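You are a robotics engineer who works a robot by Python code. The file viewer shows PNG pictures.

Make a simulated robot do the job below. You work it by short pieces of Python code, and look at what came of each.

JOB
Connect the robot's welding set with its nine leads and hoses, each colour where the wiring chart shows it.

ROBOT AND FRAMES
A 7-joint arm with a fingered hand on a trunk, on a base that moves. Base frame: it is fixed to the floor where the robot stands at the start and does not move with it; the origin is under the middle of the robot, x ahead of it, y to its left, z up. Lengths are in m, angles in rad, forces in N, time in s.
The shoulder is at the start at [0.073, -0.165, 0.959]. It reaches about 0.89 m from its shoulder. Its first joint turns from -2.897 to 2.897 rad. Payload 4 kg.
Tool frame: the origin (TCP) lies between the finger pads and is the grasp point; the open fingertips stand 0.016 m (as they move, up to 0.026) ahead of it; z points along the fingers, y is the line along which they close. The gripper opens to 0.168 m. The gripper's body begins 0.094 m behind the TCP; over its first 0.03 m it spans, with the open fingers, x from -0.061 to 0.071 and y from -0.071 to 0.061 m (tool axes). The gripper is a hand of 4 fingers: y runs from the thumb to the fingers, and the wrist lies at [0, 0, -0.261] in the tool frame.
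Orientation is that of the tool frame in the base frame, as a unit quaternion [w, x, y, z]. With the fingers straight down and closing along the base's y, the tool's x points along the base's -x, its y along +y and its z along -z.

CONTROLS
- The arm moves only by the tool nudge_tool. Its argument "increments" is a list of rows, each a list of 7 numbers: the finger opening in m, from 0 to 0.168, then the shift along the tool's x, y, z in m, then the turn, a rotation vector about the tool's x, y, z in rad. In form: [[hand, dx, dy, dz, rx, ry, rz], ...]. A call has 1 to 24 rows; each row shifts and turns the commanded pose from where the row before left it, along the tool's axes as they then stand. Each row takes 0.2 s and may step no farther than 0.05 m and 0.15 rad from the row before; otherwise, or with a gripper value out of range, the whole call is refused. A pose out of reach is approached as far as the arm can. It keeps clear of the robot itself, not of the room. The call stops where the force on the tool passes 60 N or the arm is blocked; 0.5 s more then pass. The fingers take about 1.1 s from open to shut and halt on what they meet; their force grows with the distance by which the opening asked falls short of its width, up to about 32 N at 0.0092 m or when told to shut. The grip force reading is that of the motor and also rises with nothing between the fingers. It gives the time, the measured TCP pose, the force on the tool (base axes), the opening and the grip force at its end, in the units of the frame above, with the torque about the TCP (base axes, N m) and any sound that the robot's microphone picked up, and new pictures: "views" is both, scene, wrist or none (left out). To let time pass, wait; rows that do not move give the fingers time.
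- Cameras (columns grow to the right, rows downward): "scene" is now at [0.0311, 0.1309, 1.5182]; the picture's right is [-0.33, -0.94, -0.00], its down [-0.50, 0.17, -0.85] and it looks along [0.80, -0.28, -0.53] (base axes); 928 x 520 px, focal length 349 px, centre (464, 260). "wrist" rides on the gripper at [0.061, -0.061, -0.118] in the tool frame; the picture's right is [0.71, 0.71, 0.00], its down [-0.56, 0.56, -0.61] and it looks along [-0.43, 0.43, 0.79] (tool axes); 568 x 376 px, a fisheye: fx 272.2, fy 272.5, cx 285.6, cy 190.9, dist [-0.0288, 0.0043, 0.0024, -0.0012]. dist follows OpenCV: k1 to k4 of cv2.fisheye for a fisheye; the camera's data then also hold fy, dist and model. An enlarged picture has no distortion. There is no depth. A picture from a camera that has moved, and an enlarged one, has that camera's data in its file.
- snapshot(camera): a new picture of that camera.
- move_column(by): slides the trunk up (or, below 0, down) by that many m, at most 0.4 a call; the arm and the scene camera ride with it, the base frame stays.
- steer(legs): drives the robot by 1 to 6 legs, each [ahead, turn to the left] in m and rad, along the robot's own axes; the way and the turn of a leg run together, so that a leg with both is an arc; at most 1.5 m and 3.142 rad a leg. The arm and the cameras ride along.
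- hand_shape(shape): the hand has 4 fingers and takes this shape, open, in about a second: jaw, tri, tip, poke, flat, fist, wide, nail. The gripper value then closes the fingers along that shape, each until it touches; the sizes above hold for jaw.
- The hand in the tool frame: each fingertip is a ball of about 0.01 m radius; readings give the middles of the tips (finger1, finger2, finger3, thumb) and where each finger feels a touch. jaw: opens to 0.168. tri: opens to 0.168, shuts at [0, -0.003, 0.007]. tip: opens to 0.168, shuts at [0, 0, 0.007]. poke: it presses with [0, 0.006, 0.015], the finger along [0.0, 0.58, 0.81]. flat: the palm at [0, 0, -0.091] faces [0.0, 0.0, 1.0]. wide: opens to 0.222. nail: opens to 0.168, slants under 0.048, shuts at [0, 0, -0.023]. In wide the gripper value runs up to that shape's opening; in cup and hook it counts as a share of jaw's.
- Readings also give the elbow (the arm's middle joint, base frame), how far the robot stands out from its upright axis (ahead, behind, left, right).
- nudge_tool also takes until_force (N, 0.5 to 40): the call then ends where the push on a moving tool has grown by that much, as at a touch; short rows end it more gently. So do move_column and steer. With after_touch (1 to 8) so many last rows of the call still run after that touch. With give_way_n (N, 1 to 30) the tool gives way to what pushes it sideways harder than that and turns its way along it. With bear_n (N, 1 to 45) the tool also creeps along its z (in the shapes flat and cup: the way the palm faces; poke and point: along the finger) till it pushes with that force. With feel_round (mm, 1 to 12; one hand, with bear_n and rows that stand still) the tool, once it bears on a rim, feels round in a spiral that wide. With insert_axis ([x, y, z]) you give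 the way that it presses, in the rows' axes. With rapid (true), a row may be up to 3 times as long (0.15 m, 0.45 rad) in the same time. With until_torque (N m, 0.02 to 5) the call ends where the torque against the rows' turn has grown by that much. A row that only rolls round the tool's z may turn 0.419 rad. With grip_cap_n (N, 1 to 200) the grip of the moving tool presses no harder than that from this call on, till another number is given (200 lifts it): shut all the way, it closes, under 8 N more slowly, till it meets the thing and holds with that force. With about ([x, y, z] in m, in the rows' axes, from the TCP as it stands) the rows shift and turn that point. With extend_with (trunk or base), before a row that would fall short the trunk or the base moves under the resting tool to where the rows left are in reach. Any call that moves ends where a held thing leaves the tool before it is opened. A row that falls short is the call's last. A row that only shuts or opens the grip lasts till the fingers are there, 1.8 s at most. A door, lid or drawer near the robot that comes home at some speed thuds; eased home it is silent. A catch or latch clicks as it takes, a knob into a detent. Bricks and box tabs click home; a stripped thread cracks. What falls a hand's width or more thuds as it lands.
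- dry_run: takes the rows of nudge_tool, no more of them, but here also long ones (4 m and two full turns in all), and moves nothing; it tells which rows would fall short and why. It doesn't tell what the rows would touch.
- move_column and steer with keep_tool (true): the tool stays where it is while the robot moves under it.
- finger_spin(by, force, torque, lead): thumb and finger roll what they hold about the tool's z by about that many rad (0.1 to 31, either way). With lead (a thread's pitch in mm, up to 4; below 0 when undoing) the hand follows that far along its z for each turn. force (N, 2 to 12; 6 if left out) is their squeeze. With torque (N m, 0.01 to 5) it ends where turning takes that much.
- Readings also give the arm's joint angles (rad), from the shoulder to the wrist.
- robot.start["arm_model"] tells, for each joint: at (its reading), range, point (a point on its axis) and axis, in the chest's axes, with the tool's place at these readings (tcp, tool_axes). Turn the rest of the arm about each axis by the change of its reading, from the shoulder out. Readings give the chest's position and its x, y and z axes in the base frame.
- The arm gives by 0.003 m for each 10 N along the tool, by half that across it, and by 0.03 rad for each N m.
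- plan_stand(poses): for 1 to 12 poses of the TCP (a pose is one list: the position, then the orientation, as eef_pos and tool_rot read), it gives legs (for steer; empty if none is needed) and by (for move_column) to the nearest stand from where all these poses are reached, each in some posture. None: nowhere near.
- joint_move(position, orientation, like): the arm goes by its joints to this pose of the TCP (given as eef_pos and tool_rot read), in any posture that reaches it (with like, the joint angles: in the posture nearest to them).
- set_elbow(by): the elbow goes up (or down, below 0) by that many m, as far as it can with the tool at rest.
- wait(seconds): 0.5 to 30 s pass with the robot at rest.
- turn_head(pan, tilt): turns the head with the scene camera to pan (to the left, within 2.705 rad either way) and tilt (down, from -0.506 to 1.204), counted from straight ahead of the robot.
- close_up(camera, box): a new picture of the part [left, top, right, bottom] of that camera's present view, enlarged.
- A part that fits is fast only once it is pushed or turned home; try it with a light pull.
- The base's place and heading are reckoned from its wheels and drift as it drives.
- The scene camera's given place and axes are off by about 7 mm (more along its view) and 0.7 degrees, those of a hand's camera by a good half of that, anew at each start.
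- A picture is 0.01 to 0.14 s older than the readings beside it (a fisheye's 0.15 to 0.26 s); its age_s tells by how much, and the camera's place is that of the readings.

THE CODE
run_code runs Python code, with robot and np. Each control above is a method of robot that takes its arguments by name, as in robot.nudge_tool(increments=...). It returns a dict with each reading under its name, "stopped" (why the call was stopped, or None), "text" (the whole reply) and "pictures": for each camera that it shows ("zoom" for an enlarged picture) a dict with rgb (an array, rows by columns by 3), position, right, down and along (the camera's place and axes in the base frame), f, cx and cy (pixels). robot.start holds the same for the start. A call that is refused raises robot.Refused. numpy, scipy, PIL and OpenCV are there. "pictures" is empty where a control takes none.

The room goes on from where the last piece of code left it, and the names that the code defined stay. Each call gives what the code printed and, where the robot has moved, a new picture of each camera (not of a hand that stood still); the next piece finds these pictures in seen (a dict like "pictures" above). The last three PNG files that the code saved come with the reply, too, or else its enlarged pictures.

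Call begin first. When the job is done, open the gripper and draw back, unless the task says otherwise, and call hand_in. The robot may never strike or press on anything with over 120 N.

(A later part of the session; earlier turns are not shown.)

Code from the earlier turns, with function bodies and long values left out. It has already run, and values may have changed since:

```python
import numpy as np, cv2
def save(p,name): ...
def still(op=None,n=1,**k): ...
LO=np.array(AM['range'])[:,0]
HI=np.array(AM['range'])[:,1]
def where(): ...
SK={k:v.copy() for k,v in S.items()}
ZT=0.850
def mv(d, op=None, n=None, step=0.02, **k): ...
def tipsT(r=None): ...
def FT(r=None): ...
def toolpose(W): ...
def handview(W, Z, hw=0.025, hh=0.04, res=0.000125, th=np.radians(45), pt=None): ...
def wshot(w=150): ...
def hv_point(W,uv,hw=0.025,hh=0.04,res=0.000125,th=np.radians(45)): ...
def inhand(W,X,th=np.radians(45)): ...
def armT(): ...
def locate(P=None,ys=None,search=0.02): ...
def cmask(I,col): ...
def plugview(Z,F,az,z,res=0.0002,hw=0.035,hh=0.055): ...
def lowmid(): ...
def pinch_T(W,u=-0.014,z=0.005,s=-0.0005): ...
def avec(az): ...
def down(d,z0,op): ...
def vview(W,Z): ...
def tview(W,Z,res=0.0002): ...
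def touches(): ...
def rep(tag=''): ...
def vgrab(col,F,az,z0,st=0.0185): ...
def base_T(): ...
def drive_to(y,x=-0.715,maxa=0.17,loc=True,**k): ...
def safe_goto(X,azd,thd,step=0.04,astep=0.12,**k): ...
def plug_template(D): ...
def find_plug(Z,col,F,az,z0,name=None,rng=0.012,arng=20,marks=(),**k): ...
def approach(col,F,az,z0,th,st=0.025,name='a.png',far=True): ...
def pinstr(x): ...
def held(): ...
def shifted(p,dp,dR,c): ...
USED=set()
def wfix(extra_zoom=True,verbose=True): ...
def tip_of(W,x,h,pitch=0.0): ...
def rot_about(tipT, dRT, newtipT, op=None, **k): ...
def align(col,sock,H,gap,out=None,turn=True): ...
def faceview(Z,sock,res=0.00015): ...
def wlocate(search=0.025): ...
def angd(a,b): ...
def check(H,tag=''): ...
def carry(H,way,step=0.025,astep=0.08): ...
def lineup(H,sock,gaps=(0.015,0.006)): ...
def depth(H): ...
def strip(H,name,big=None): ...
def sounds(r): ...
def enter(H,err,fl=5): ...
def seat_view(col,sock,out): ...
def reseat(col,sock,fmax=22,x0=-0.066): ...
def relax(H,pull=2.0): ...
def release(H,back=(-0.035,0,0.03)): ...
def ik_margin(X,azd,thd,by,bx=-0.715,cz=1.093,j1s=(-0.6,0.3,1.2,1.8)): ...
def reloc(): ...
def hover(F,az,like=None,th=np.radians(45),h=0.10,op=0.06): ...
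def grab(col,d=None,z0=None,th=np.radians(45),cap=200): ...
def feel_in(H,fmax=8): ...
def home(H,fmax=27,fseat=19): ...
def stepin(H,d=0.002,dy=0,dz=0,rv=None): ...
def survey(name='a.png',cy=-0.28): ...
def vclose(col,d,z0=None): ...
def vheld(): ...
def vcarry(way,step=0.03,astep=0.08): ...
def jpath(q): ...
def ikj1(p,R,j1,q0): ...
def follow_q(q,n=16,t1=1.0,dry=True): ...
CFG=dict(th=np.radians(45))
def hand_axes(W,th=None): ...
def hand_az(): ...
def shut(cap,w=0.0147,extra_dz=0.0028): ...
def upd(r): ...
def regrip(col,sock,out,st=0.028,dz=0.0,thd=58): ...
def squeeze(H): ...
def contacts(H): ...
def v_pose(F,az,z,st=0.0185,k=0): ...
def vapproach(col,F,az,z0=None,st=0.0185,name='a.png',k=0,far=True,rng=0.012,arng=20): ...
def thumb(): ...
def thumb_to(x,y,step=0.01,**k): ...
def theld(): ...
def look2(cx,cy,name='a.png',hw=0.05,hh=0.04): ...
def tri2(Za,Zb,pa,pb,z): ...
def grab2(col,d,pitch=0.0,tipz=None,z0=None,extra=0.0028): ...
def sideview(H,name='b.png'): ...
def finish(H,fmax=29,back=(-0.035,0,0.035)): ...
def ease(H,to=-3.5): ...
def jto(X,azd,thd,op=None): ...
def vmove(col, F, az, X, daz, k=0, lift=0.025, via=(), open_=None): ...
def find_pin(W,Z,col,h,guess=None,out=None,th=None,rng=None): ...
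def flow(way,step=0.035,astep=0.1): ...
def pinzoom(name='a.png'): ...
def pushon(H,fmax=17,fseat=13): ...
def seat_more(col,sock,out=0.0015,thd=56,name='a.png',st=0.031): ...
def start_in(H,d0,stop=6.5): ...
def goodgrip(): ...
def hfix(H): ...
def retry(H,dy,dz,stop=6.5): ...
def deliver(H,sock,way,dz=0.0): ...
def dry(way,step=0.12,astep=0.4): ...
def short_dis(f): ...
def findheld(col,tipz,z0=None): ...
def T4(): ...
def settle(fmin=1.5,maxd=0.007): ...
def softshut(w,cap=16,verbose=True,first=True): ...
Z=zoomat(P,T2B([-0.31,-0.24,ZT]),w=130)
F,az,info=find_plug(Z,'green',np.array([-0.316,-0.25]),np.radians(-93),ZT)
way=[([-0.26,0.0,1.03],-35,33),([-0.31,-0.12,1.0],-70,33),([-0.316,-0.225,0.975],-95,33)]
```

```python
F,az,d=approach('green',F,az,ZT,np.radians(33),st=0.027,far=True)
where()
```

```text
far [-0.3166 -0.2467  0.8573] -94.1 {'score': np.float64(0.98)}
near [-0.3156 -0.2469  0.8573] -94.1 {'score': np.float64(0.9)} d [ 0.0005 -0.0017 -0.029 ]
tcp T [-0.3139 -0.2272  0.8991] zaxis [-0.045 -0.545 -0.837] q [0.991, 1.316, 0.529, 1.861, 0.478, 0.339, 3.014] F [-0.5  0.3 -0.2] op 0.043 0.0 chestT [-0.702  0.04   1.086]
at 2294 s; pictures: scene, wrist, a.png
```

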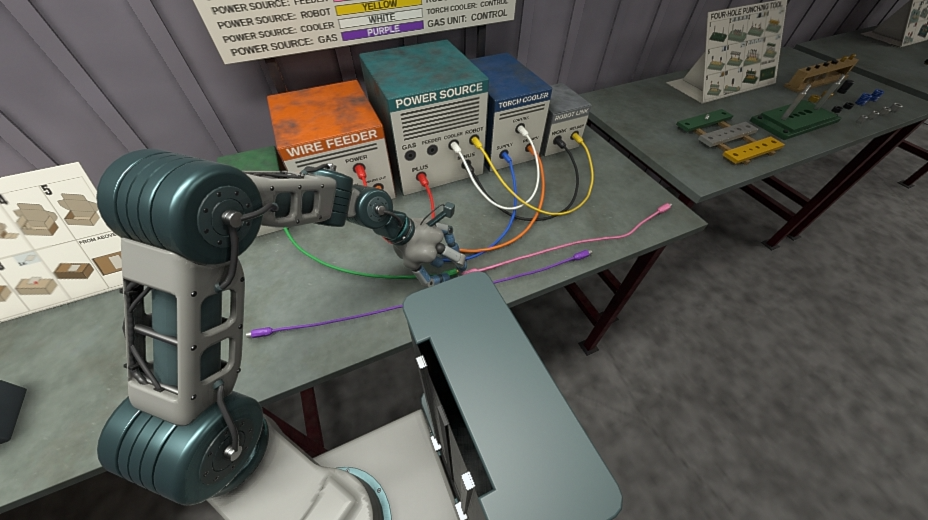

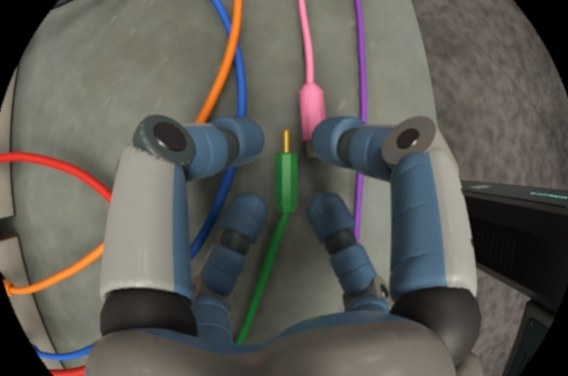

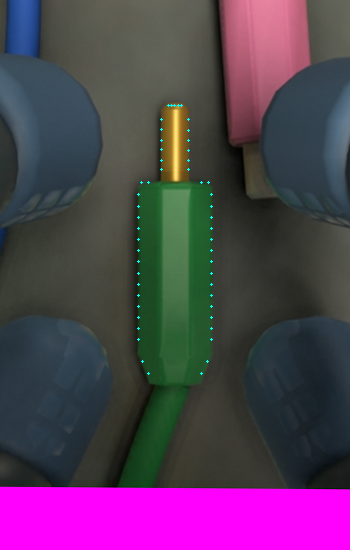

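```python
down(d,ZT,0.0147*1.42+0.0125); print('down',(tipsT()[1:3,2]-ZT).round(4),FT().round(1))
settle()
softshut(0.0147,16)
H=findheld('green',0.0074)
mv([0,0,0.025],n=2); rep('lifted')
```

```text
down [0.0134 0.0125] [0.3 0.  0.3]
settled op 0.0348 gf 0.1 r/z [(27.1, 6.0), (25.4, 6.6), (25.6, 5.6), (26.2, 5.4)] usz [None, (-22.8, -15.2, 17.7), (-23.1, 15.1, 17.2), None] []
   h [0.0115 0.0118] 1.6
op0.0302 op 0.0304 gf 0.1 r/z [(23.3, 5.7), (23.6, 6.6), (23.4, 6.2), (24.5, 7.8)] usz [None, (-22.1, -13.9, 17.6), (-21.8, 13.3, 17.1), None] []
   h [0.0113 0.0116] [-0.8 -0.6  1.4]
op0.0270 op 0.0293 gf 5.2 r/z [(18.1, 3.9), (19.8, 5.0), (21.9, 4.7), (20.4, 4.7)] usz [None, (-15.6, -6.6, 6.7), (-16.8, 7.4, 6.4), None] []
   h [0.0139 0.013 ] [ 0.1 -0.1 -0.6]
cap8 op 0.0274 gf 8.2 r/z [(12.6, 1.9), (19.8, 5.0), (20.4, 4.2), (16.2, 3.7)] usz [None, (-16.3, -7.7, 6.8), (-15.1, 8.3, 5.5), None] []
cap16 op 0.0273 gf 16.3 r/z [(7.0, -0.7), (19.6, 5.3), (20.1, 5.7), (12.4, 0.5)] usz [None, (-13.8, -7.3, 5.9), (-14.5, 7.8, 7.0), None] []
h -0.0178 a 37.8 s 0.9 yaw 1.2 sc 0.991 0.79 F [ 0.9  0.8 -0.4]
lifted op 0.0273 gf 15.3 r/z [(7.0, -0.7), (17.8, 4.7), (20.1, 5.7), (12.4, 0.5)] usz [None, (-14.2, -7.0, 6.6), (-14.3, 8.5, 7.5), None] []
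at 2310 s; pictures: scene, wrist, 2829_zoom.png
```

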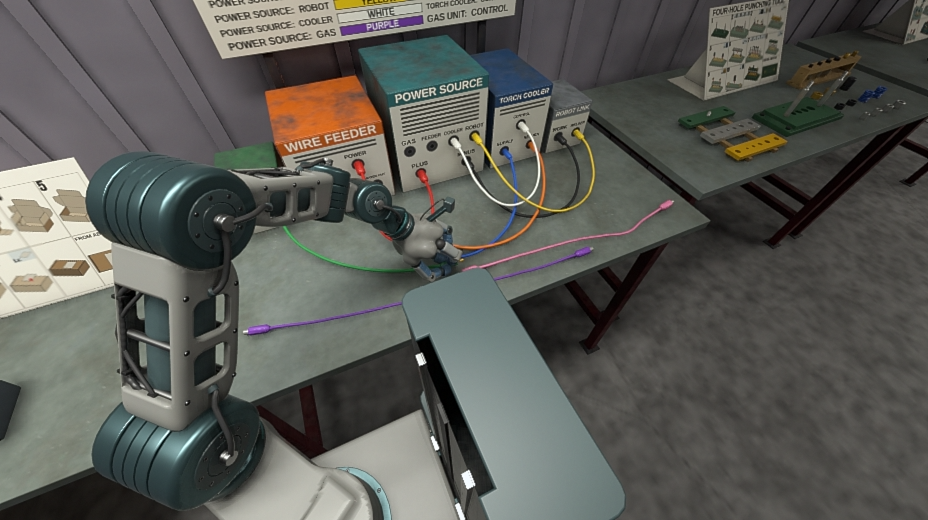

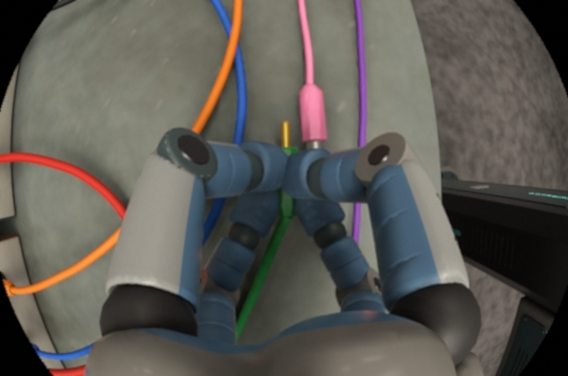

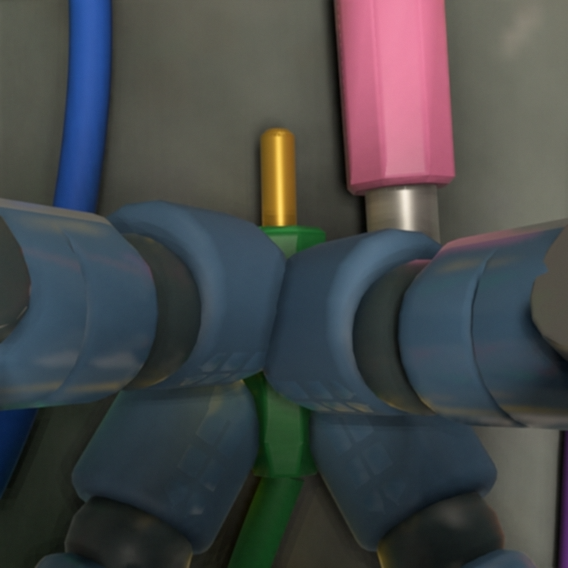

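```python
hfix(H)
thd=np.degrees(CFG['th'])
r=flow([([-0.29,-0.155,0.92],-70,thd),([-0.25,-0.08,0.928],-45,thd)],step=0.025,astep=0.08)
rep('mid')
if r is not None and held():
    r=flow([([-0.18,-0.025,0.928],-18,thd),([-0.115,-0.007,0.922],0,thd)],step=0.025,astep=0.08)
    print(check(H)); where()
```

```text
h -0.0178 by contacts -0.0185
mid op 0.0272 gf 16.4 r/z [(7.0, -0.7), (17.0, 4.0), (19.2, 4.6), (12.4, 0.5)] usz [None, (-12.9, -7.7, 7.0), (-15.4, 8.1, 7.5), None] []
 op 0.0258 gf 16.4 r/z [(7.0, -0.7), (17.0, 4.0), (19.2, 4.6), (12.4, 0.5)] usz [None, (-13.9, -7.0, 6.7), (-15.3, 7.6, 7.1), None] []
      a 38.2 s 0.8 yaw 1.2 sc 0.978 0.78
True
tcp T [-0.115  -0.0073  0.9222] zaxis [ 0.551 -0.001 -0.835] q [0.988, 1.241, 0.41, 1.937, -0.354, 0.295, 1.897] F [-0.9  0.3  0.1] op 0.0258 16.4 chestT [-0.701  0.042  1.084]
at 2319 s; pictures: scene, wrist, 2837_zoom.png
```

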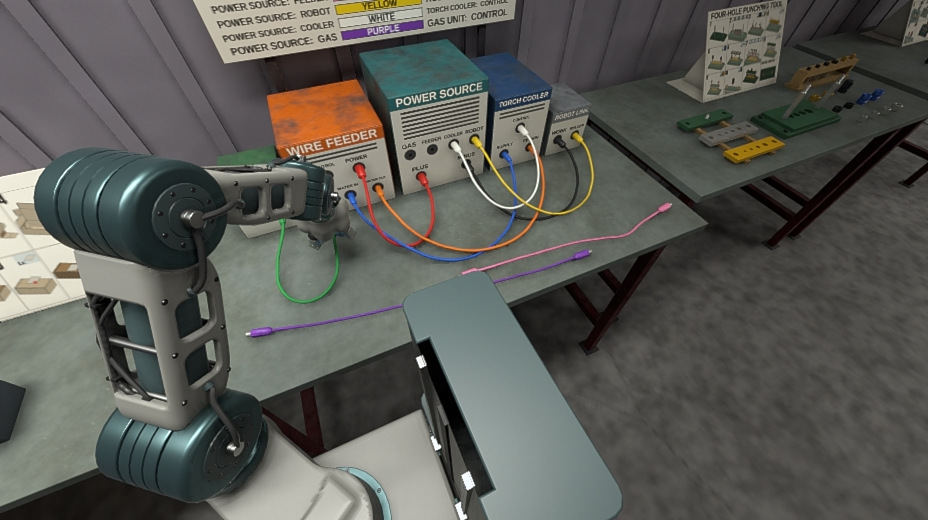

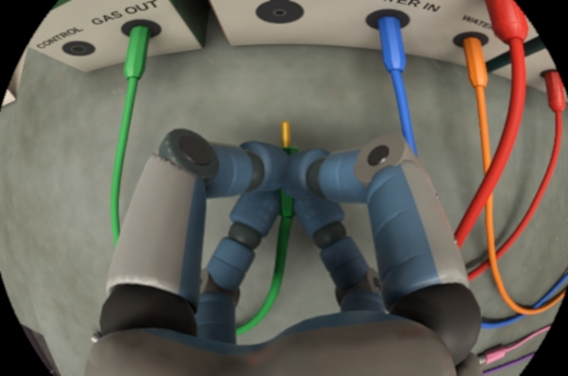

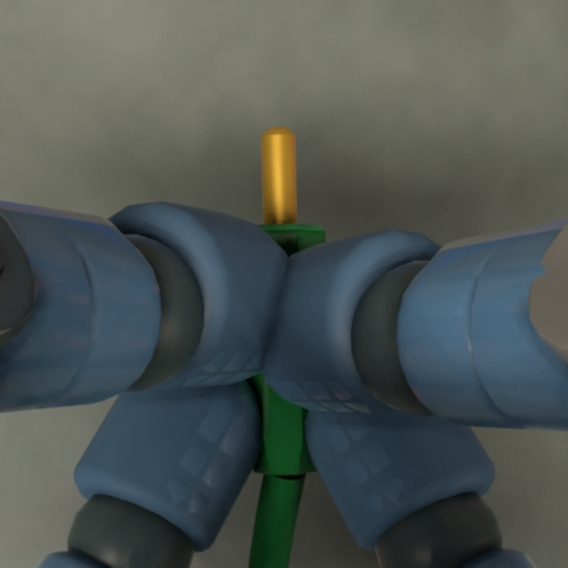

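```python
d0=deliver(H,'WF_GASIN',[])
print(d0)
dd=start_in(H,d0); pinzoom()
```

```text
arrived op 0.0258 gf 16.0 r/z [(7.0, -0.7), (17.0, 4.0), (19.2, 4.6), (12.4, 0.5)] usz [None, (-14.0, -6.9, 7.6), (-14.9, 6.9, 6.9), None] []
wfix ['GU_CONTROL', 'WF_CONTROL', 'WF_GASIN'] dp [-0.6 -2.7 -0. ] dr [-0.8 -2.  -1. ] res 0.39
 pin a 38.1 s 0.9 yaw 1.5 sc 0.965 sc 0.73 tip-sock mm [-25.6  -3.   -1.5] axis [ 1.     0.021 -0.003] seen
wfix ['GU_CONTROL', 'WF_CONTROL', 'WF_GASIN'] dp [-0.9 -4.8  0.4] dr [-1.3 -1.4 -0.4] res 0.69
 pin a 38.1 s 1.0 yaw 1.6 sc 0.982 tip-sock [-12.3  -0.3  -0.5] True
enter [ 5.4  0.6 -0.2] [-0.8  0.1  0.4] []
 op 0.0233 gf 16.2 r/z [(6.9, -0.4), (18.0, 5.1), (19.2, 4.6), (12.8, 2.3)] usz [None, (-14.3, -7.5, 7.2), (-14.9, 8.0, 8.2), None] []
   contact [-41.6  -5.    4.4]
   contact [-41.6  10.5   3.4]
5.359947090915652
   [ 5.7  0.4 -0.4] [-4.2 -0.2  0. ] M [-0.04  0.01] [15.0, 16.5] 16.1 -xx-
   [ 8.6  0.4 -1.4] [-4.  -0.7  0.4] M [0.03 0.02] [14.6, 16.5] 15.6 -xx-
at 2334 s; pictures: scene, wrist, a.png
```

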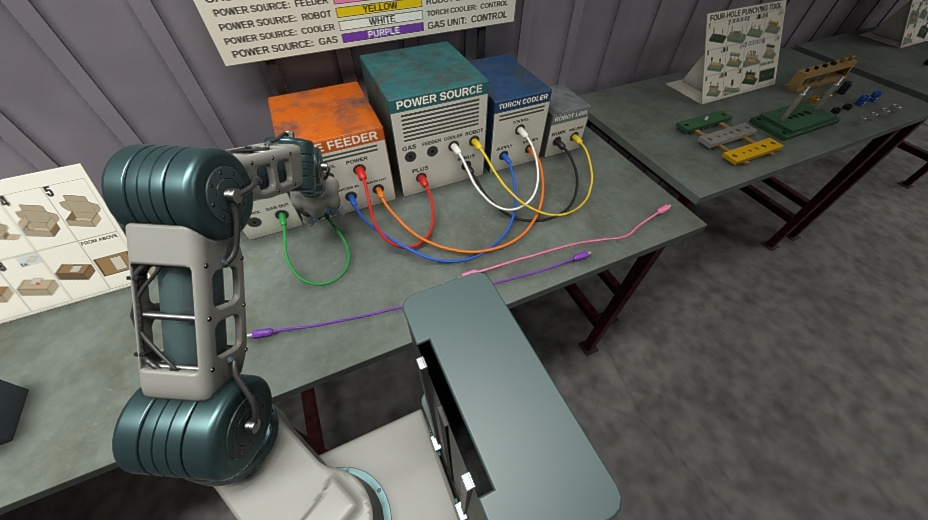

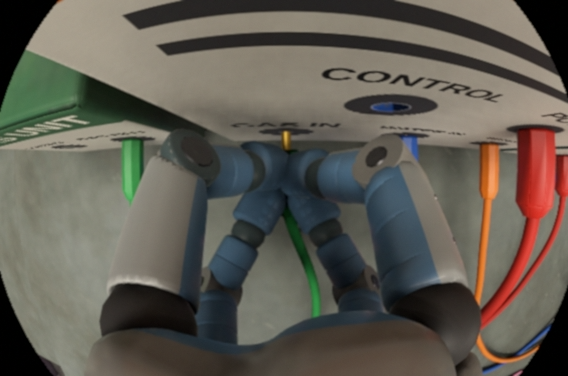

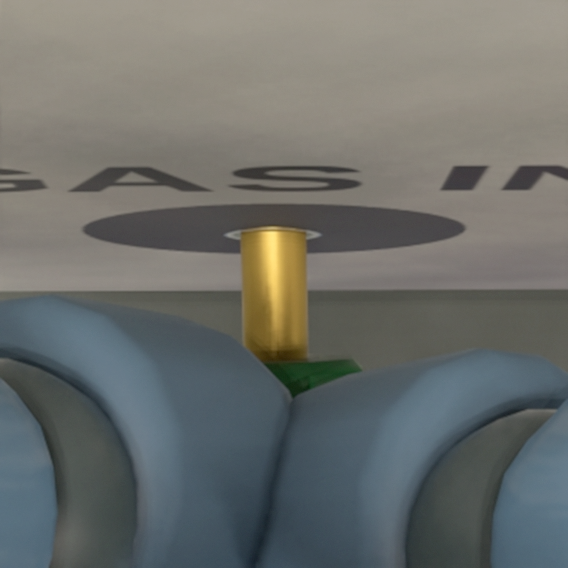

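```python
rep()
for i in range(2):
    dd,F_=stepin(H,0.0018); rep()
    t=T4()
    if F_[0]<-7 or not held() or max(t[1][2],t[2][2])>13: break
pinzoom()
```

```text
op 0.0226 gf 15.6 r/z [(6.9, -0.4), (14.6, 4.1), (16.5, 4.0), (12.8, 2.3)] usz [None, (-12.9, -7.0, 13.4), (-15.3, 7.1, 14.4), None] []
   [8.4 0.7 1. ] [-4.4  0.6  0.3] M [-0.  0.] [14.6, 14.8] 16.2 -xx-
 op 0.0228 gf 16.2 r/z [(6.9, -0.4), (14.6, 4.1), (14.8, 4.0), (12.8, 2.3)] usz [None, (-11.8, -7.0, 10.4), (-14.3, 6.6, 14.0), None] []
at 2338 s; pictures: scene, wrist, a.png
```

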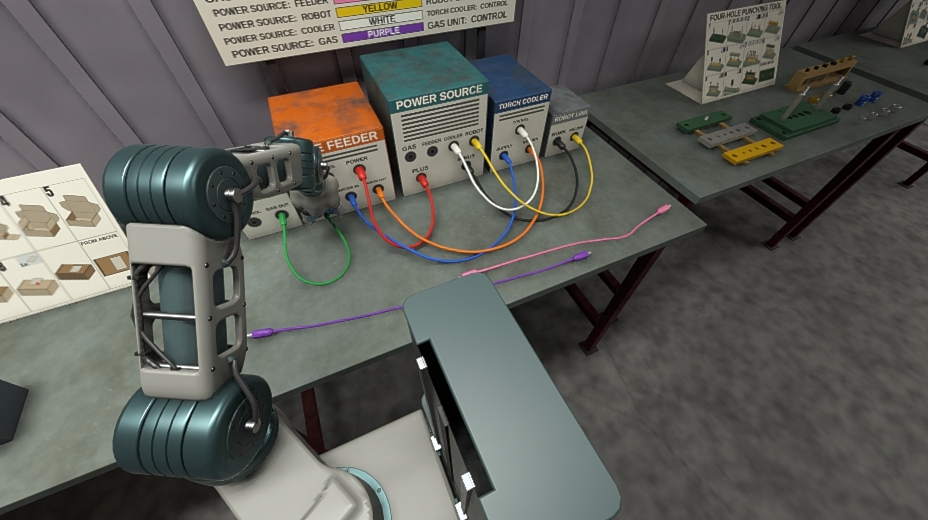

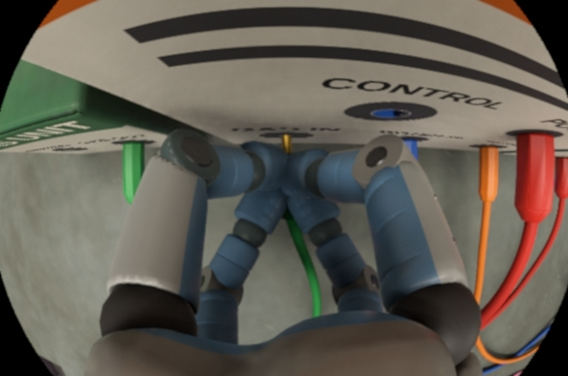

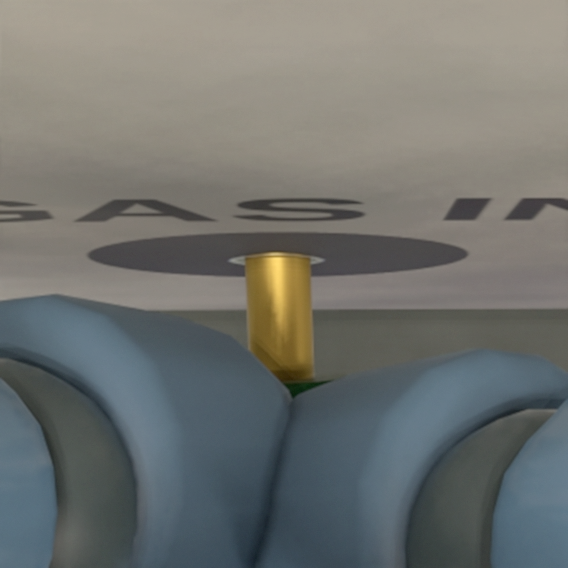

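```python
ease(H,-2)
o=release(H); save(o,'a.png')
```

```text
release [-0.3  2.2  9.2] [0.  0.  0.4] [-0.2 -0.7  0.4] []
at 2346 s; pictures: scene, wrist, a.png
```

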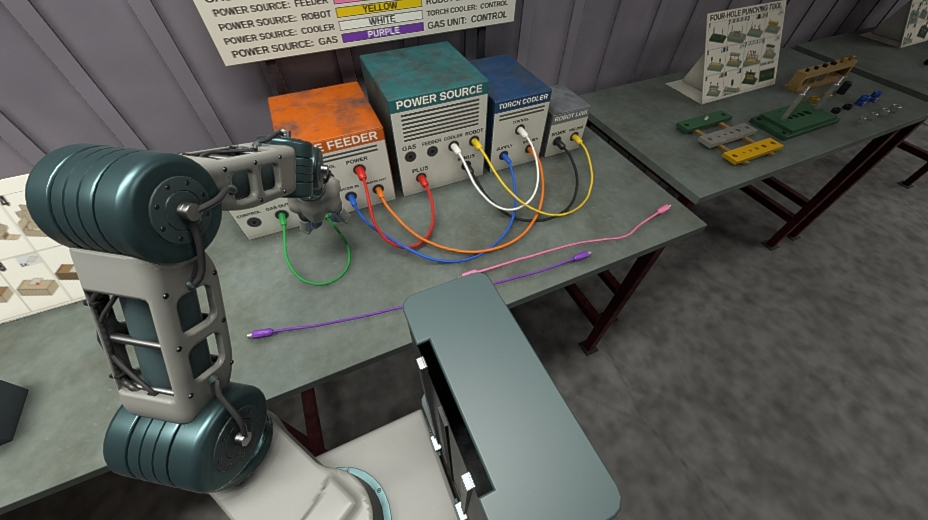

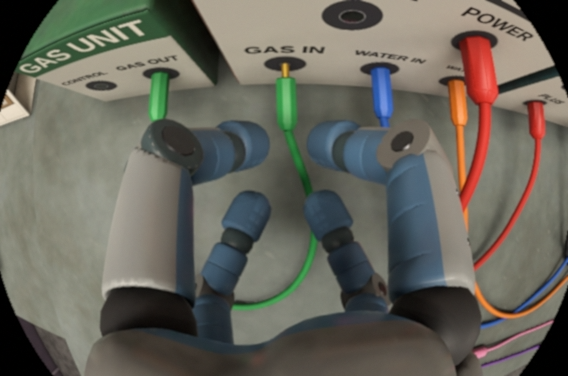

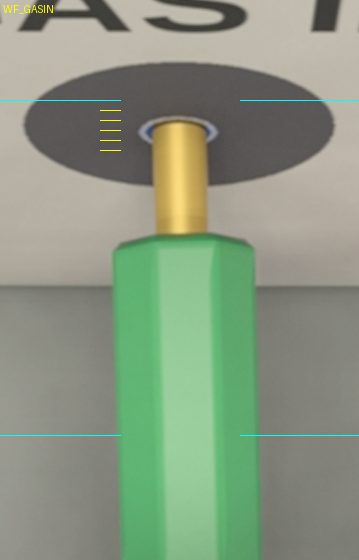

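```python
sock='WF_GASIN'; USED.discard(sock)
r=safe_goto([-0.08,SK[sock][1],0.955],0,56)
print(r is not None)
H=regrip('green',sock,0.013,st=0.027,thd=56)
W,Z=wshot(120); save(Z,'a.png')
```

```text
True
d [ 0.0098  0.0037 -0.025 ] 0.035
at [ 0.5  4.1 -1.2] [0.5 0.6 0.1] 0.0313
at 2352 s; pictures: scene, wrist, a.png
```

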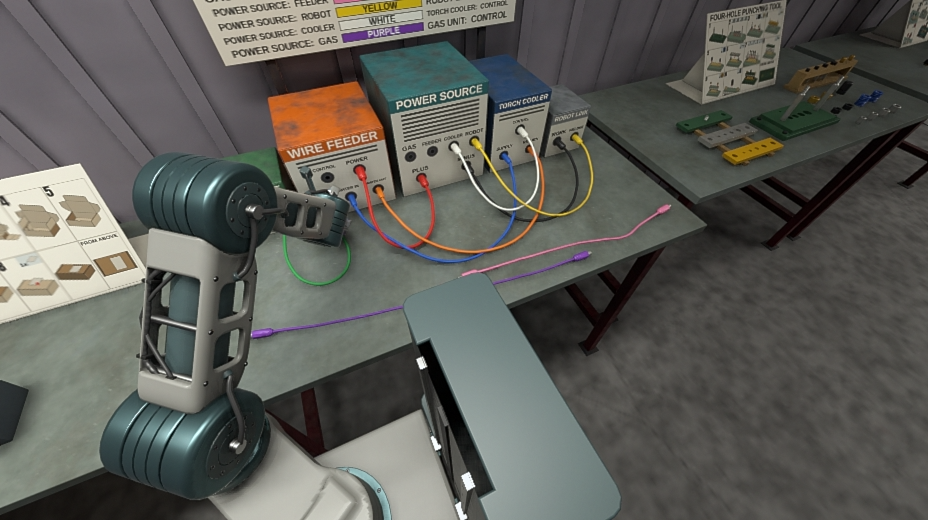

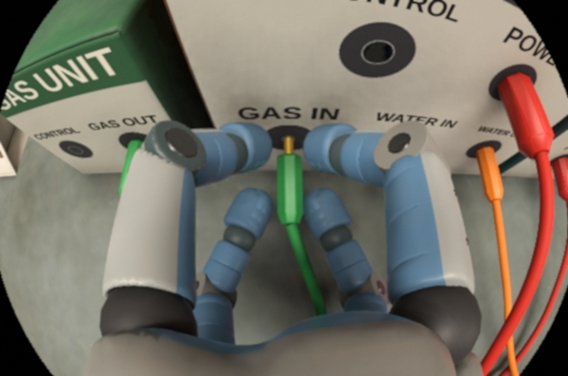

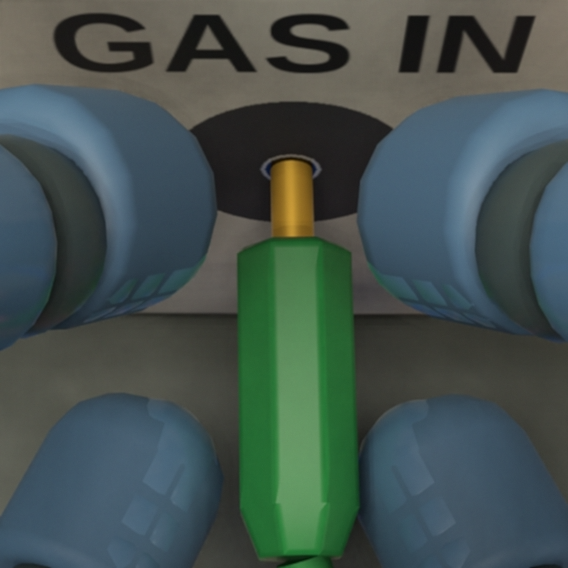

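```python
mv([0,-0.0008,0],n=1)
squeeze(H)
t=T4()
if held() and max(t[1][2],t[2][2])<9.5:
    sn=finish(H); print(sn)
```

```text
closed op 0.0093 gf 32.5 r/z [(7.4, 5.2), (18.7, 5.9), (19.1, 5.8), (8.3, 4.9)] usz [None, (-14.0, -7.6, 6.2), (-13.5, 7.6, 6.4), None] []
[-0.2 -0.2  0.8]
   contact [-36.8  -3.   -1.6]
   contact [-37.1  12.2  -1.3]
   [ 4.2 -1.3  0.8] [-4.4  0.4  0.2] M [-0.04  0.04] [18.7, 19.1] 32.0 -xx-
   [ 7.1 -0.4  1.1] [-3.7 -0.2  0.8] M [0.04 0.02] [18.7, 19.1] 31.4 -xx-
   [ 8.2 -0.3  0.5] [-7.  -0.1  1.3] M [-0.06  0.  ] [18.7, 19.1] 31.7 -xx-
   [11.1 -1.2  1.2] [-10.7  -0.    1.3] M [-0.01  0.04] [18.7, 19.1] 32.2 -xx-
   [11.7 -1.8  1.9] [-14.3   0.5   1.6] M [0.   0.06] [18.7, 19.1] 32.4 -xx-
   [ 2363.2 heard: snap ]
   [15.  -1.1  1.8] [-13.2   1.5   1.2] M [ 0.   -0.02] [18.7, 19.1] 32.2 -xx-
   [15.2 -0.9  1.8] [-17.7   0.8   2.1] M [-0.01  0.05] [18.7, 19.1] 31.9 -xx-
   contact [-24.4  -2.9   1.1]
   contact [-26.5  11.8  -0.2]
pull [14.3  0.7  2.4] [ 3.3 -1.4 -0.3]
release [ 2.3 -0.9  2. ] [-0.4  0.8  0. ] [ 0.4 -0.1  0.9] []
DONE WF_GASIN True
True
at 2373 s; pictures: scene, wrist, a.png
```

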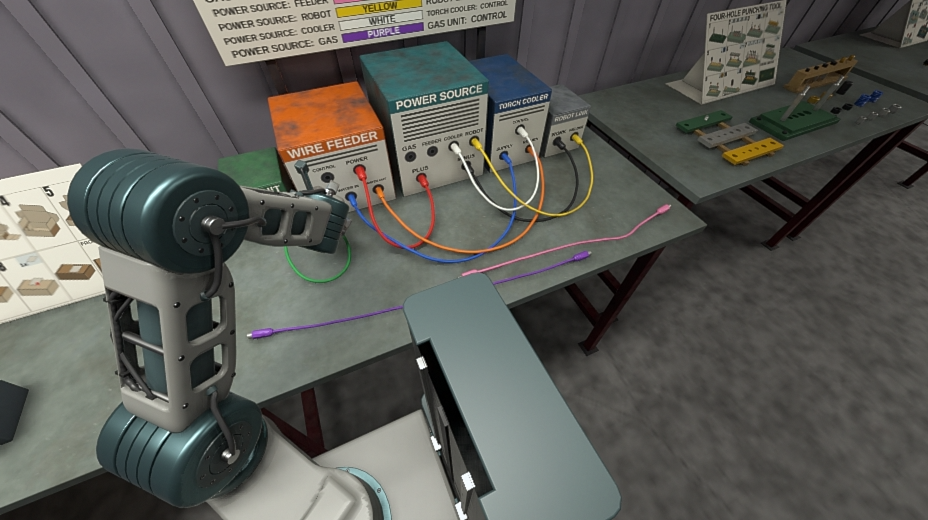

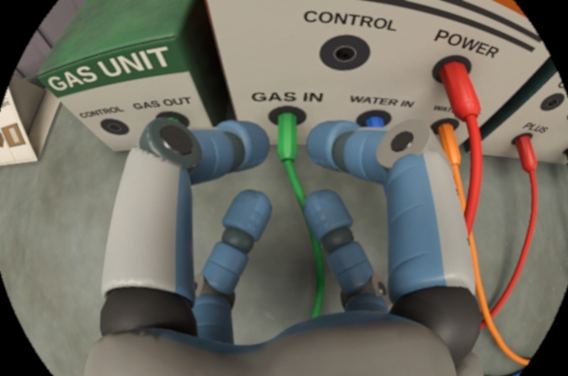

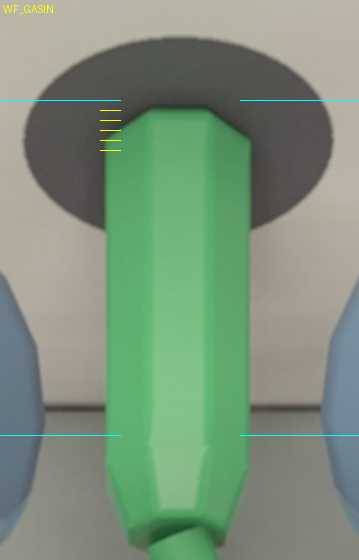

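```python
still(0.045,1)
for by in (0.041,-0.05,-0.1):
    print(by,[ (lambda m:(None if m is None else (np.round(m[0],2).tolist(),m[1])))(ik_margin(X,a,34,by,bx=-0.70)) for X,a in (([-0.298,0.183,0.875],77),([-0.06,0.161,0.92],0),([-0.37,-0.40,0.875],-95),([-0.06,-0.259,0.995],0))])
way=[([-0.17,0.0,1.0],0,40),([-0.24,0.1,1.0],40,34),([-0.298,0.18,0.975],77,34)]
dry(way+[([-0.298,0.183,0.875],77,34)])
```

```text
0.041 [([0.55, 1.78, 0.55, 2.02, -0.72, 0.76, 0.71], np.float64(0.55)), ([0.46, 1.34, 0.63, 1.61, -0.14, 0.32, 2.21], np.float64(0.8)), ([0.79, 1.85, 1.12, 0.88, 0.38, 0.6, 2.64], np.float64(0.37)), ([1.73, 0.72, 0.71, 1.2, -0.62, 0.73, 2.0], np.float64(0.85))]
-0.05 [([0.51, 1.59, 0.46, 2.19, -0.68, 0.57, 0.84], np.float64(0.37)), ([-0.02, 1.62, 0.88, 1.16, -0.02, 0.51, 2.34], np.float64(0.66)), ([0.32, 2.15, 1.07, 0.97, 0.48, 0.58, 2.74], np.float64(0.21)), ([1.52, 0.83, 0.53, 1.5, -0.5, 0.61, 1.97], np.float64(0.96))]
-0.1 [([0.5, 1.44, 0.42, 2.26, -0.66, 0.46, 0.94], np.float64(0.31)), ([-0.02, 1.51, 0.89, 1.14, 0.05, 0.52, 2.4], np.float64(0.61)), ([0.47, 1.96, 0.81, 1.47, 0.44, 0.38, 2.88], np.float64(0.12)), ([1.45, 0.83, 0.44, 1.64, -0.44, 0.55, 1.98], np.float64(0.93))]
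[0, 1, 1, 2, 2, 3] every row is in reach
at 2373 s; pictures: scene, wrist
```

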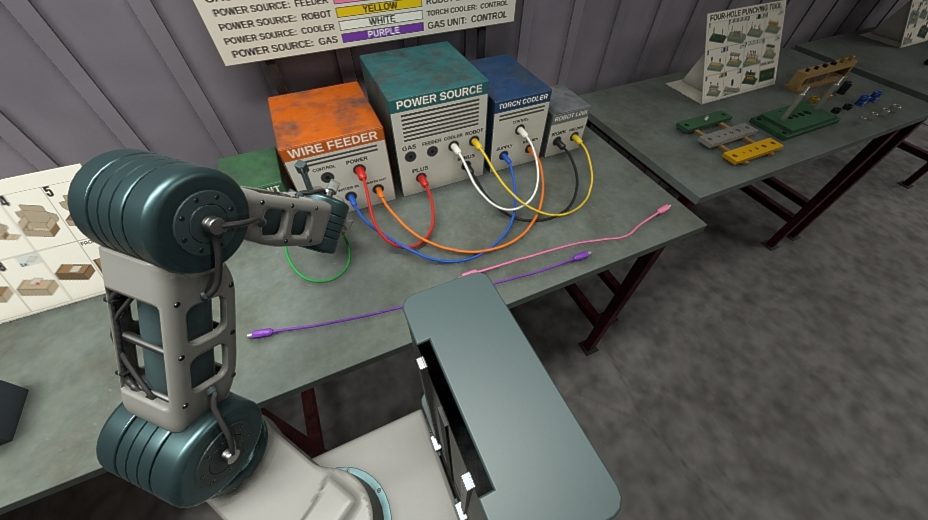

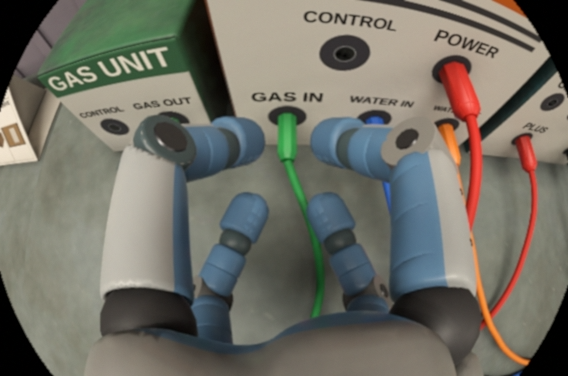

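```python
r=flow(way); where()
F,az,d=approach('purple',np.array([-0.293,0.203]),np.radians(77),ZT,np.radians(34),st=0.029,far=True)
where()
```

```text
tcp T [-0.299   0.1781  0.9771] zaxis [ 0.127  0.543 -0.83 ] q [0.97, 1.412, 0.115, 2.225, -0.915, 0.941, 0.929] F [ 0.1 -0.3  0.8] op 0.0461 0.0 chestT [-0.7    0.042  1.091]
far [-0.2919  0.205   0.8583] 77.0 {'score': np.float64(0.98)}
near [-0.2927  0.2061  0.8583] 77.0 {'score': np.float64(1.0)} d [-0.0003  0.0008 -0.0313]
tcp T [-0.2972  0.1853  0.9011] zaxis [ 0.125  0.544 -0.829] q [0.92, 1.408, 0.305, 2.293, -0.705, 0.731, 0.696] F [ 0.5 -0.2 -1.8] op 0.0436 0.1 chestT [-0.702  0.041  1.09 ]
at 2380 s; pictures: scene, wrist, a.png
```

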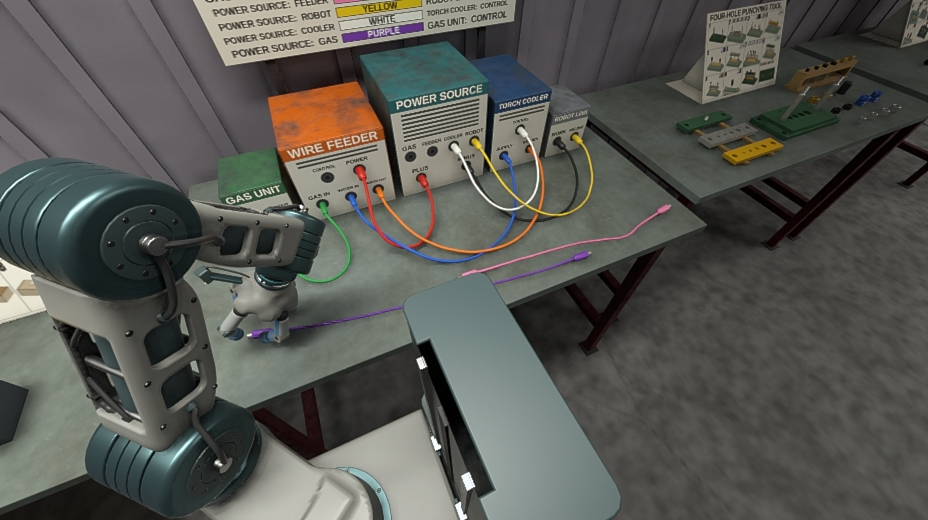

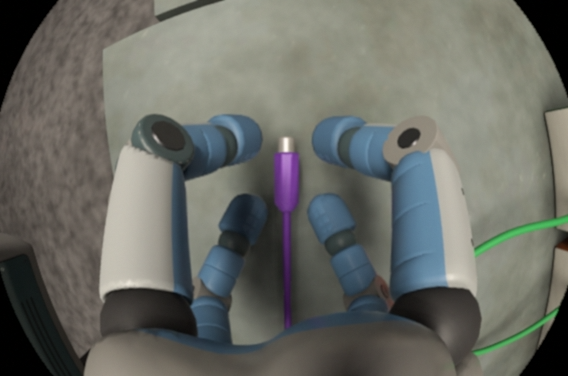

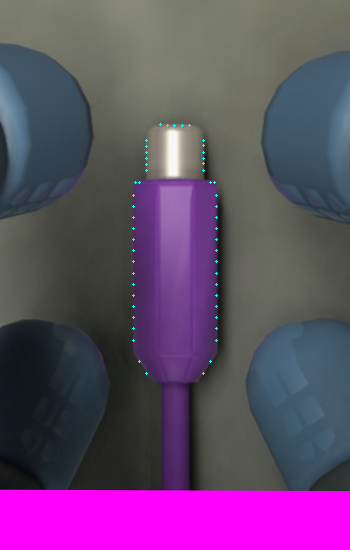

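```python
def firm():
    for cap in (24,200):
        t=T4()
        if t[1] is None or t[2] is None or (t[1][2]+t[2][2])/2>7.3: break
        still(0.0,2,grip_cap_n=cap); rep('cap%d'%cap)
down(d,ZT,0.0166*1.42+0.0125); print('down',(tipsT()[1:3,2]-ZT).round(4),FT().round(1))
settle(fmin=2.0)
softshut(0.0166,16)
firm()
H=findheld('purple',0.0083)
mv([0,0,0.025],n=2); rep('lifted')
```

```text
down [0.0117 0.0109] [0.3 1.  2.3]
settled op 0.036 gf 0.1 r/z [(26.3, 7.1), (27.1, 7.1), (27.6, 6.9), (26.6, 6.0)] usz [None, (-24.2, -15.3, 17.4), (-23.8, 15.4, 18.3), None] []
   h [0.0111 0.011 ] 2.6
op0.0329 op 0.0331 gf 0.1 r/z [(25.8, 5.5), (26.2, 5.8), (26.2, 7.6), (24.8, 5.9)] usz [None, (-23.4, -14.8, 17.5), (-23.1, 13.9, 18.1), None] []
   h [0.0107 0.0093] [-0.1 -0.   2.9]
op0.0297 op 0.0286 gf 0.0 r/z [(22.0, 6.3), (24.2, 7.1), (23.8, 7.3), (24.4, 7.1)] usz [None, (-20.4, -10.8, 12.1), (-19.9, 11.7, 12.4), None] []
   h [0.01 0.01] [-0.1  0.1  1.3]
op0.0265 op 0.027 gf 0.1 r/z [(21.8, 7.1), (22.4, 7.1), (23.2, 6.8), (22.4, 5.9)] usz [None, (-18.1, -9.2, 9.3), (-17.3, 9.4, 10.0), None] []
   h [0.0121 0.0121] [0.4 0.8 1.9]
op0.0233 op 0.0263 gf 4.6 r/z [(13.2, 2.8), (21.7, 5.1), (21.5, 6.0), (17.9, 4.0)] usz [None, (-15.6, -8.9, 6.2), (-15.8, 8.7, 6.4), None] []
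   h [0.0129 0.0122] [-0.8 -0.2  0.4]
cap8 op 0.0249 gf 7.5 r/z [(10.7, 2.2), (20.3, 5.9), (21.5, 6.0), (14.4, 2.6)] usz [None, (-15.6, -8.3, 5.5), (-15.5, 8.8, 5.6), None] []
cap16 op 0.0252 gf 15.8 r/z [(6.3, 0.5), (20.3, 5.9), (20.8, 6.0), (12.3, 2.5)] usz [None, (-14.9, -7.4, 6.2), (-14.6, 8.3, 6.2), None] []
cap24 op 0.0254 gf 23.9 r/z [(4.8, -1.6), (20.0, 5.9), (20.0, 6.0), (11.3, 0.7)] usz [None, (-14.1, -8.4, 5.8), (-13.8, 8.4, 5.7), None] []
cap200 op 0.0257 gf 31.6 r/z [(3.5, -2.7), (20.3, 5.3), (20.7, 5.2), (12.2, 1.6)] usz [None, (-14.5, -8.4, 4.9), (-13.8, 8.7, 5.8), None] []
h -0.018 a 35.7 s 0.8 yaw 2.1 sc 0.992 0.91 F [0.1 0.7 0. ]
lifted op 0.0257 gf 31.6 r/z [(3.5, -2.7), (20.3, 5.3), (20.7, 5.2), (12.2, 1.6)] usz [None, (-13.9, -8.2, 5.6), (-14.5, 8.6, 5.8), None] []
at 2397 s; pictures: scene, wrist, 2945_zoom.png
```

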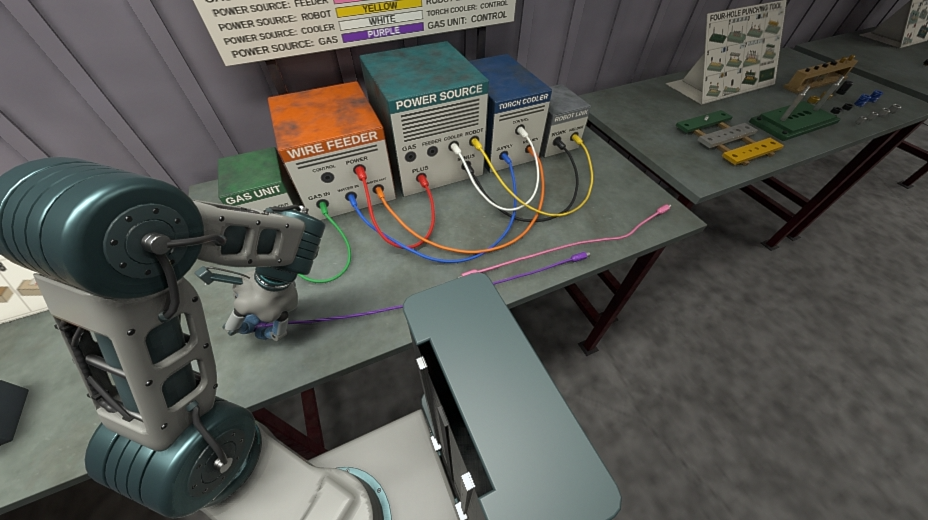

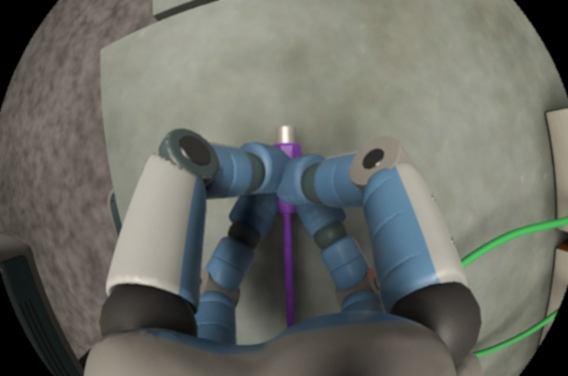

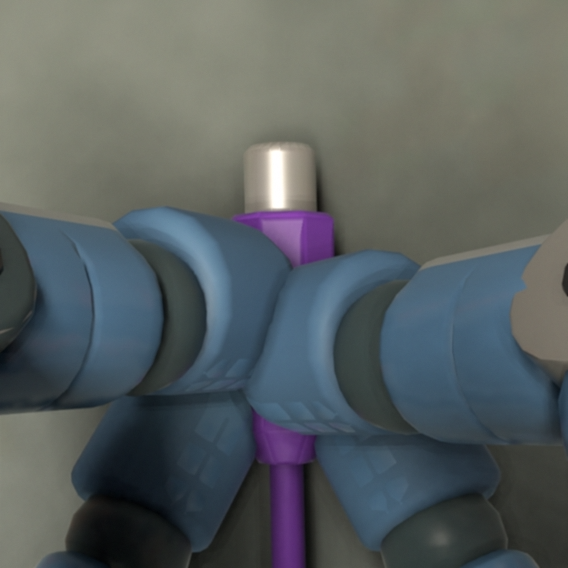

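```python
hfix(H)
thd=np.degrees(CFG['th'])
r=flow([([-0.265,0.20,0.915],50,thd),([-0.21,0.19,0.92],22,thd),([-0.13,0.165,0.922],2,thd)],step=0.025,astep=0.08)
print(check(H)); where()
```

```text
h -0.018 by contacts -0.0175
 op 0.0257 gf 32.3 r/z [(3.5, -2.7), (20.3, 5.3), (20.7, 5.2), (12.2, 1.6)] usz [None, (-14.6, -8.7, 6.5), (-13.5, 9.5, 5.8), None] []
      a 35.6 s 0.9 yaw 2.2 sc 0.997 0.79
True
tcp T [-0.1313  0.1674  0.9232] zaxis [ 0.564  0.025 -0.825] q [0.637, 1.203, 0.318, 2.093, -0.175, 0.15, 2.136] F [0.3 0.  0.1] op 0.0257 32.3 chestT [-0.701  0.041  1.088]
at 2405 s; pictures: scene, wrist, 2951_zoom.png
```

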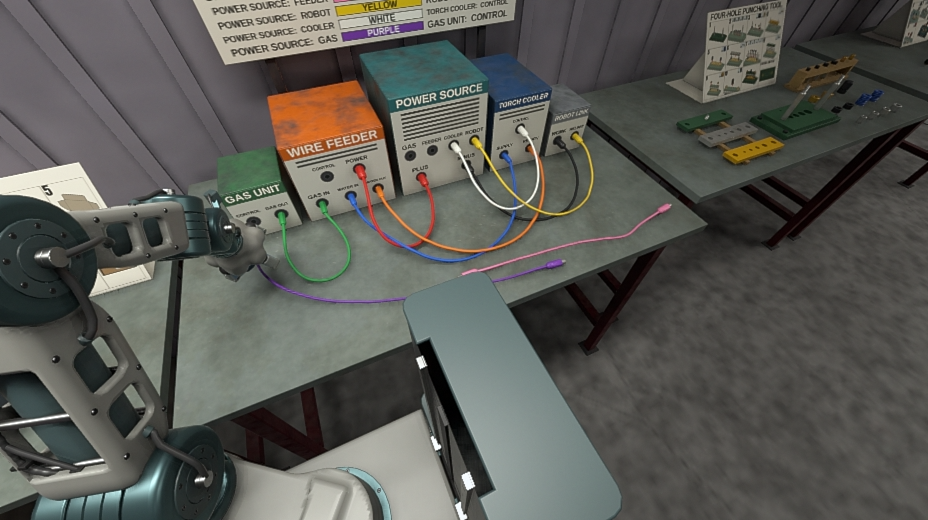

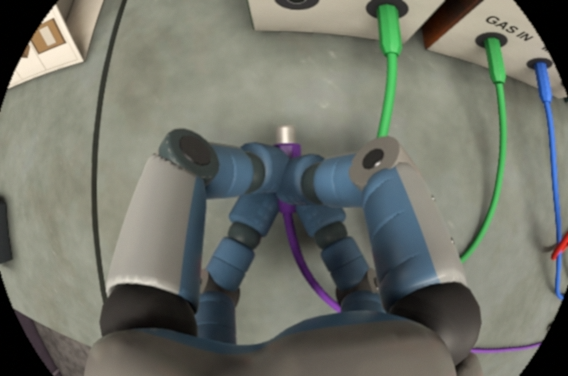

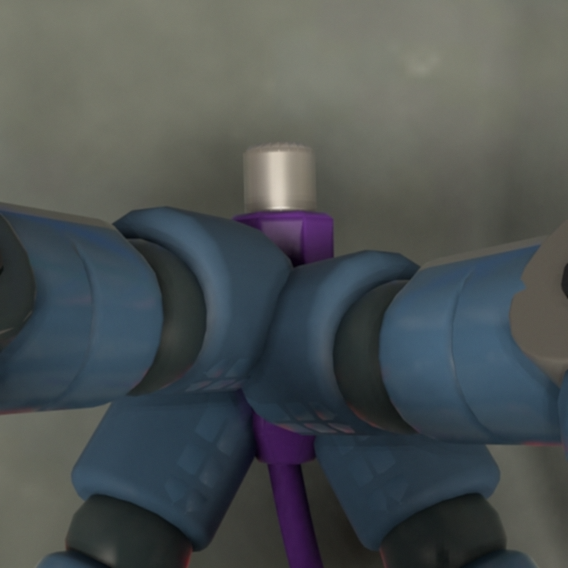

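```python
d0=deliver(H,'GU_CONTROL',[])
print(d0)
dd=start_in(H,d0); pinzoom()
```

```text
arrived op 0.0257 gf 31.8 r/z [(3.5, -2.7), (20.3, 5.3), (20.7, 5.2), (12.2, 1.6)] usz [None, (-14.3, -9.1, 5.6), (-13.9, 8.1, 6.2), None] []
wfix ['GU_CONTROL'] dp [-0.5 -2.6 -0.2] dr [-4.5  2.1 -1.3] res 0.76
 pin a 35.8 s 0.8 yaw 2.0 sc 1.002 sc 0.95 tip-sock mm [-25.4  -4.4  -2.8] axis [ 1.     0.031 -0.007] seen
wfix ['GU_CONTROL'] dp [-0.  -1.9 -0. ] dr [-3.9  0.5 -0.9] res 0.61
 pin a 36.0 s 0.8 yaw 2.0 sc 1.000 tip-sock [-12.3  -0.2   0.8] True
enter [ 4.7 -0.5  0.9] [-0.3  0.1 -0.6] []
 op 0.0257 gf 32.1 r/z [(3.5, -2.7), (20.3, 5.3), (20.7, 5.2), (12.2, 1.6)] usz [None, (-14.1, -8.6, 6.4), (-13.9, 8.6, 5.4), None] []
   contact [-39.5  -4.7   5.2]
   contact [-39.4  12.5   6.1]
4.716992309441355
   [ 4.7 -0.6  0.6] [-2.5  0.7 -0.4] M [-0.04 -0.  ] [20.3, 20.7] 32.0 -xx-
   [ 4.3  0.1 -0.5] [-4.2  0.4 -0.4] M [-0.01  0.03] [20.3, 20.7] 32.2 -xx-
   [ 6.6 -0.7  0.6] [-6.6  0.4  0. ] M [0.01 0.05] [20.3, 20.7] 32.4 -xx-
at 2421 s; pictures: scene, wrist, a.png
```

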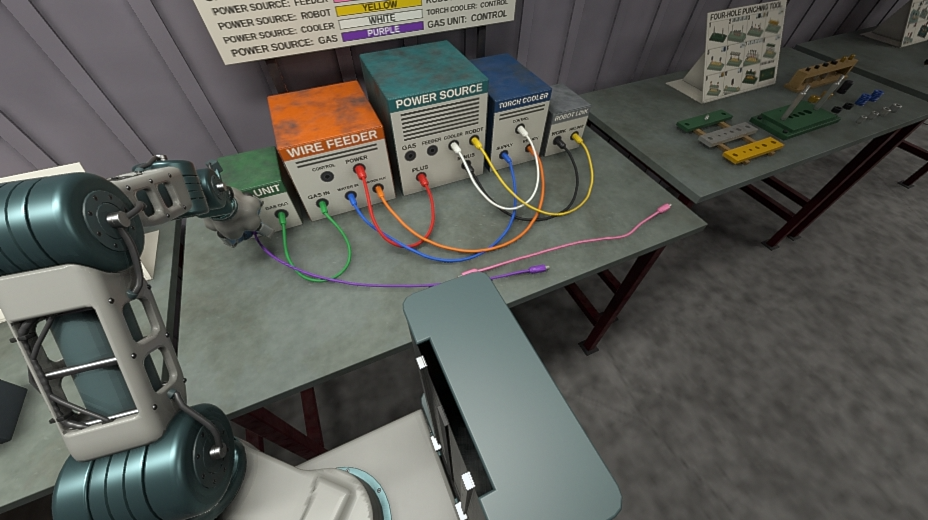

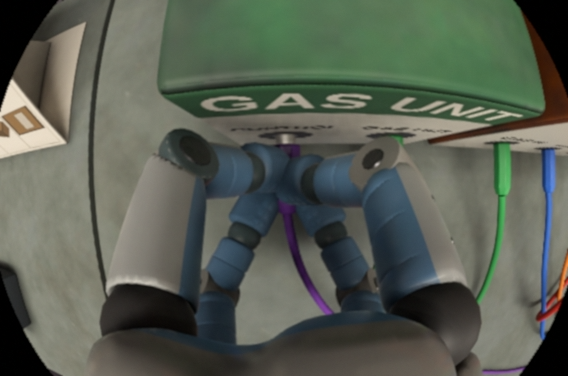

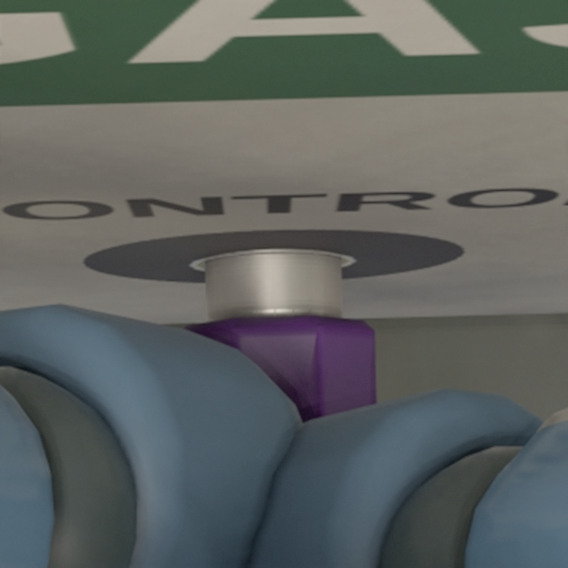

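```python
pushon(H,fmax=18,fseat=15); pinzoom(); rep()
```

```text
[ 8.  -0.5  0.6] [-9.2  0.5  0.5] M [-0.04  0.06] [20.3, 20.7] 31.6 -xx-
   [ 8.6 -0.5  1.3] [-12.1   0.3   1. ] M [-0.01  0.08] [20.3, 20.7] 31.9 -xx-
   [ 2426.6 heard: snap ]
   [13.3 -1.   1.1] [-9.2  0.9  0.7] M [-0.    0.03] [20.3, 20.7] 31.5 -xx-
   [13.7 -0.9  1.2] [-14.    0.3  -0.1] M [-0.1   0.02] [20.3, 20.7] 31.4 -xx-
   [12.8 -0.7  0.4] [-18.9   0.1   0.4] M [-0.1   0.06] [20.3, 20.7] 31.5 -xx-
snap True
 op 0.026 gf 31.5 r/z [(3.5, -2.7), (20.3, 5.3), (20.7, 5.2), (12.2, 1.6)] usz [None, (-13.6, -8.6, 6.4), (-13.6, 7.6, 5.4), None] []
at 2430 s; pictures: scene, wrist, a.png
```

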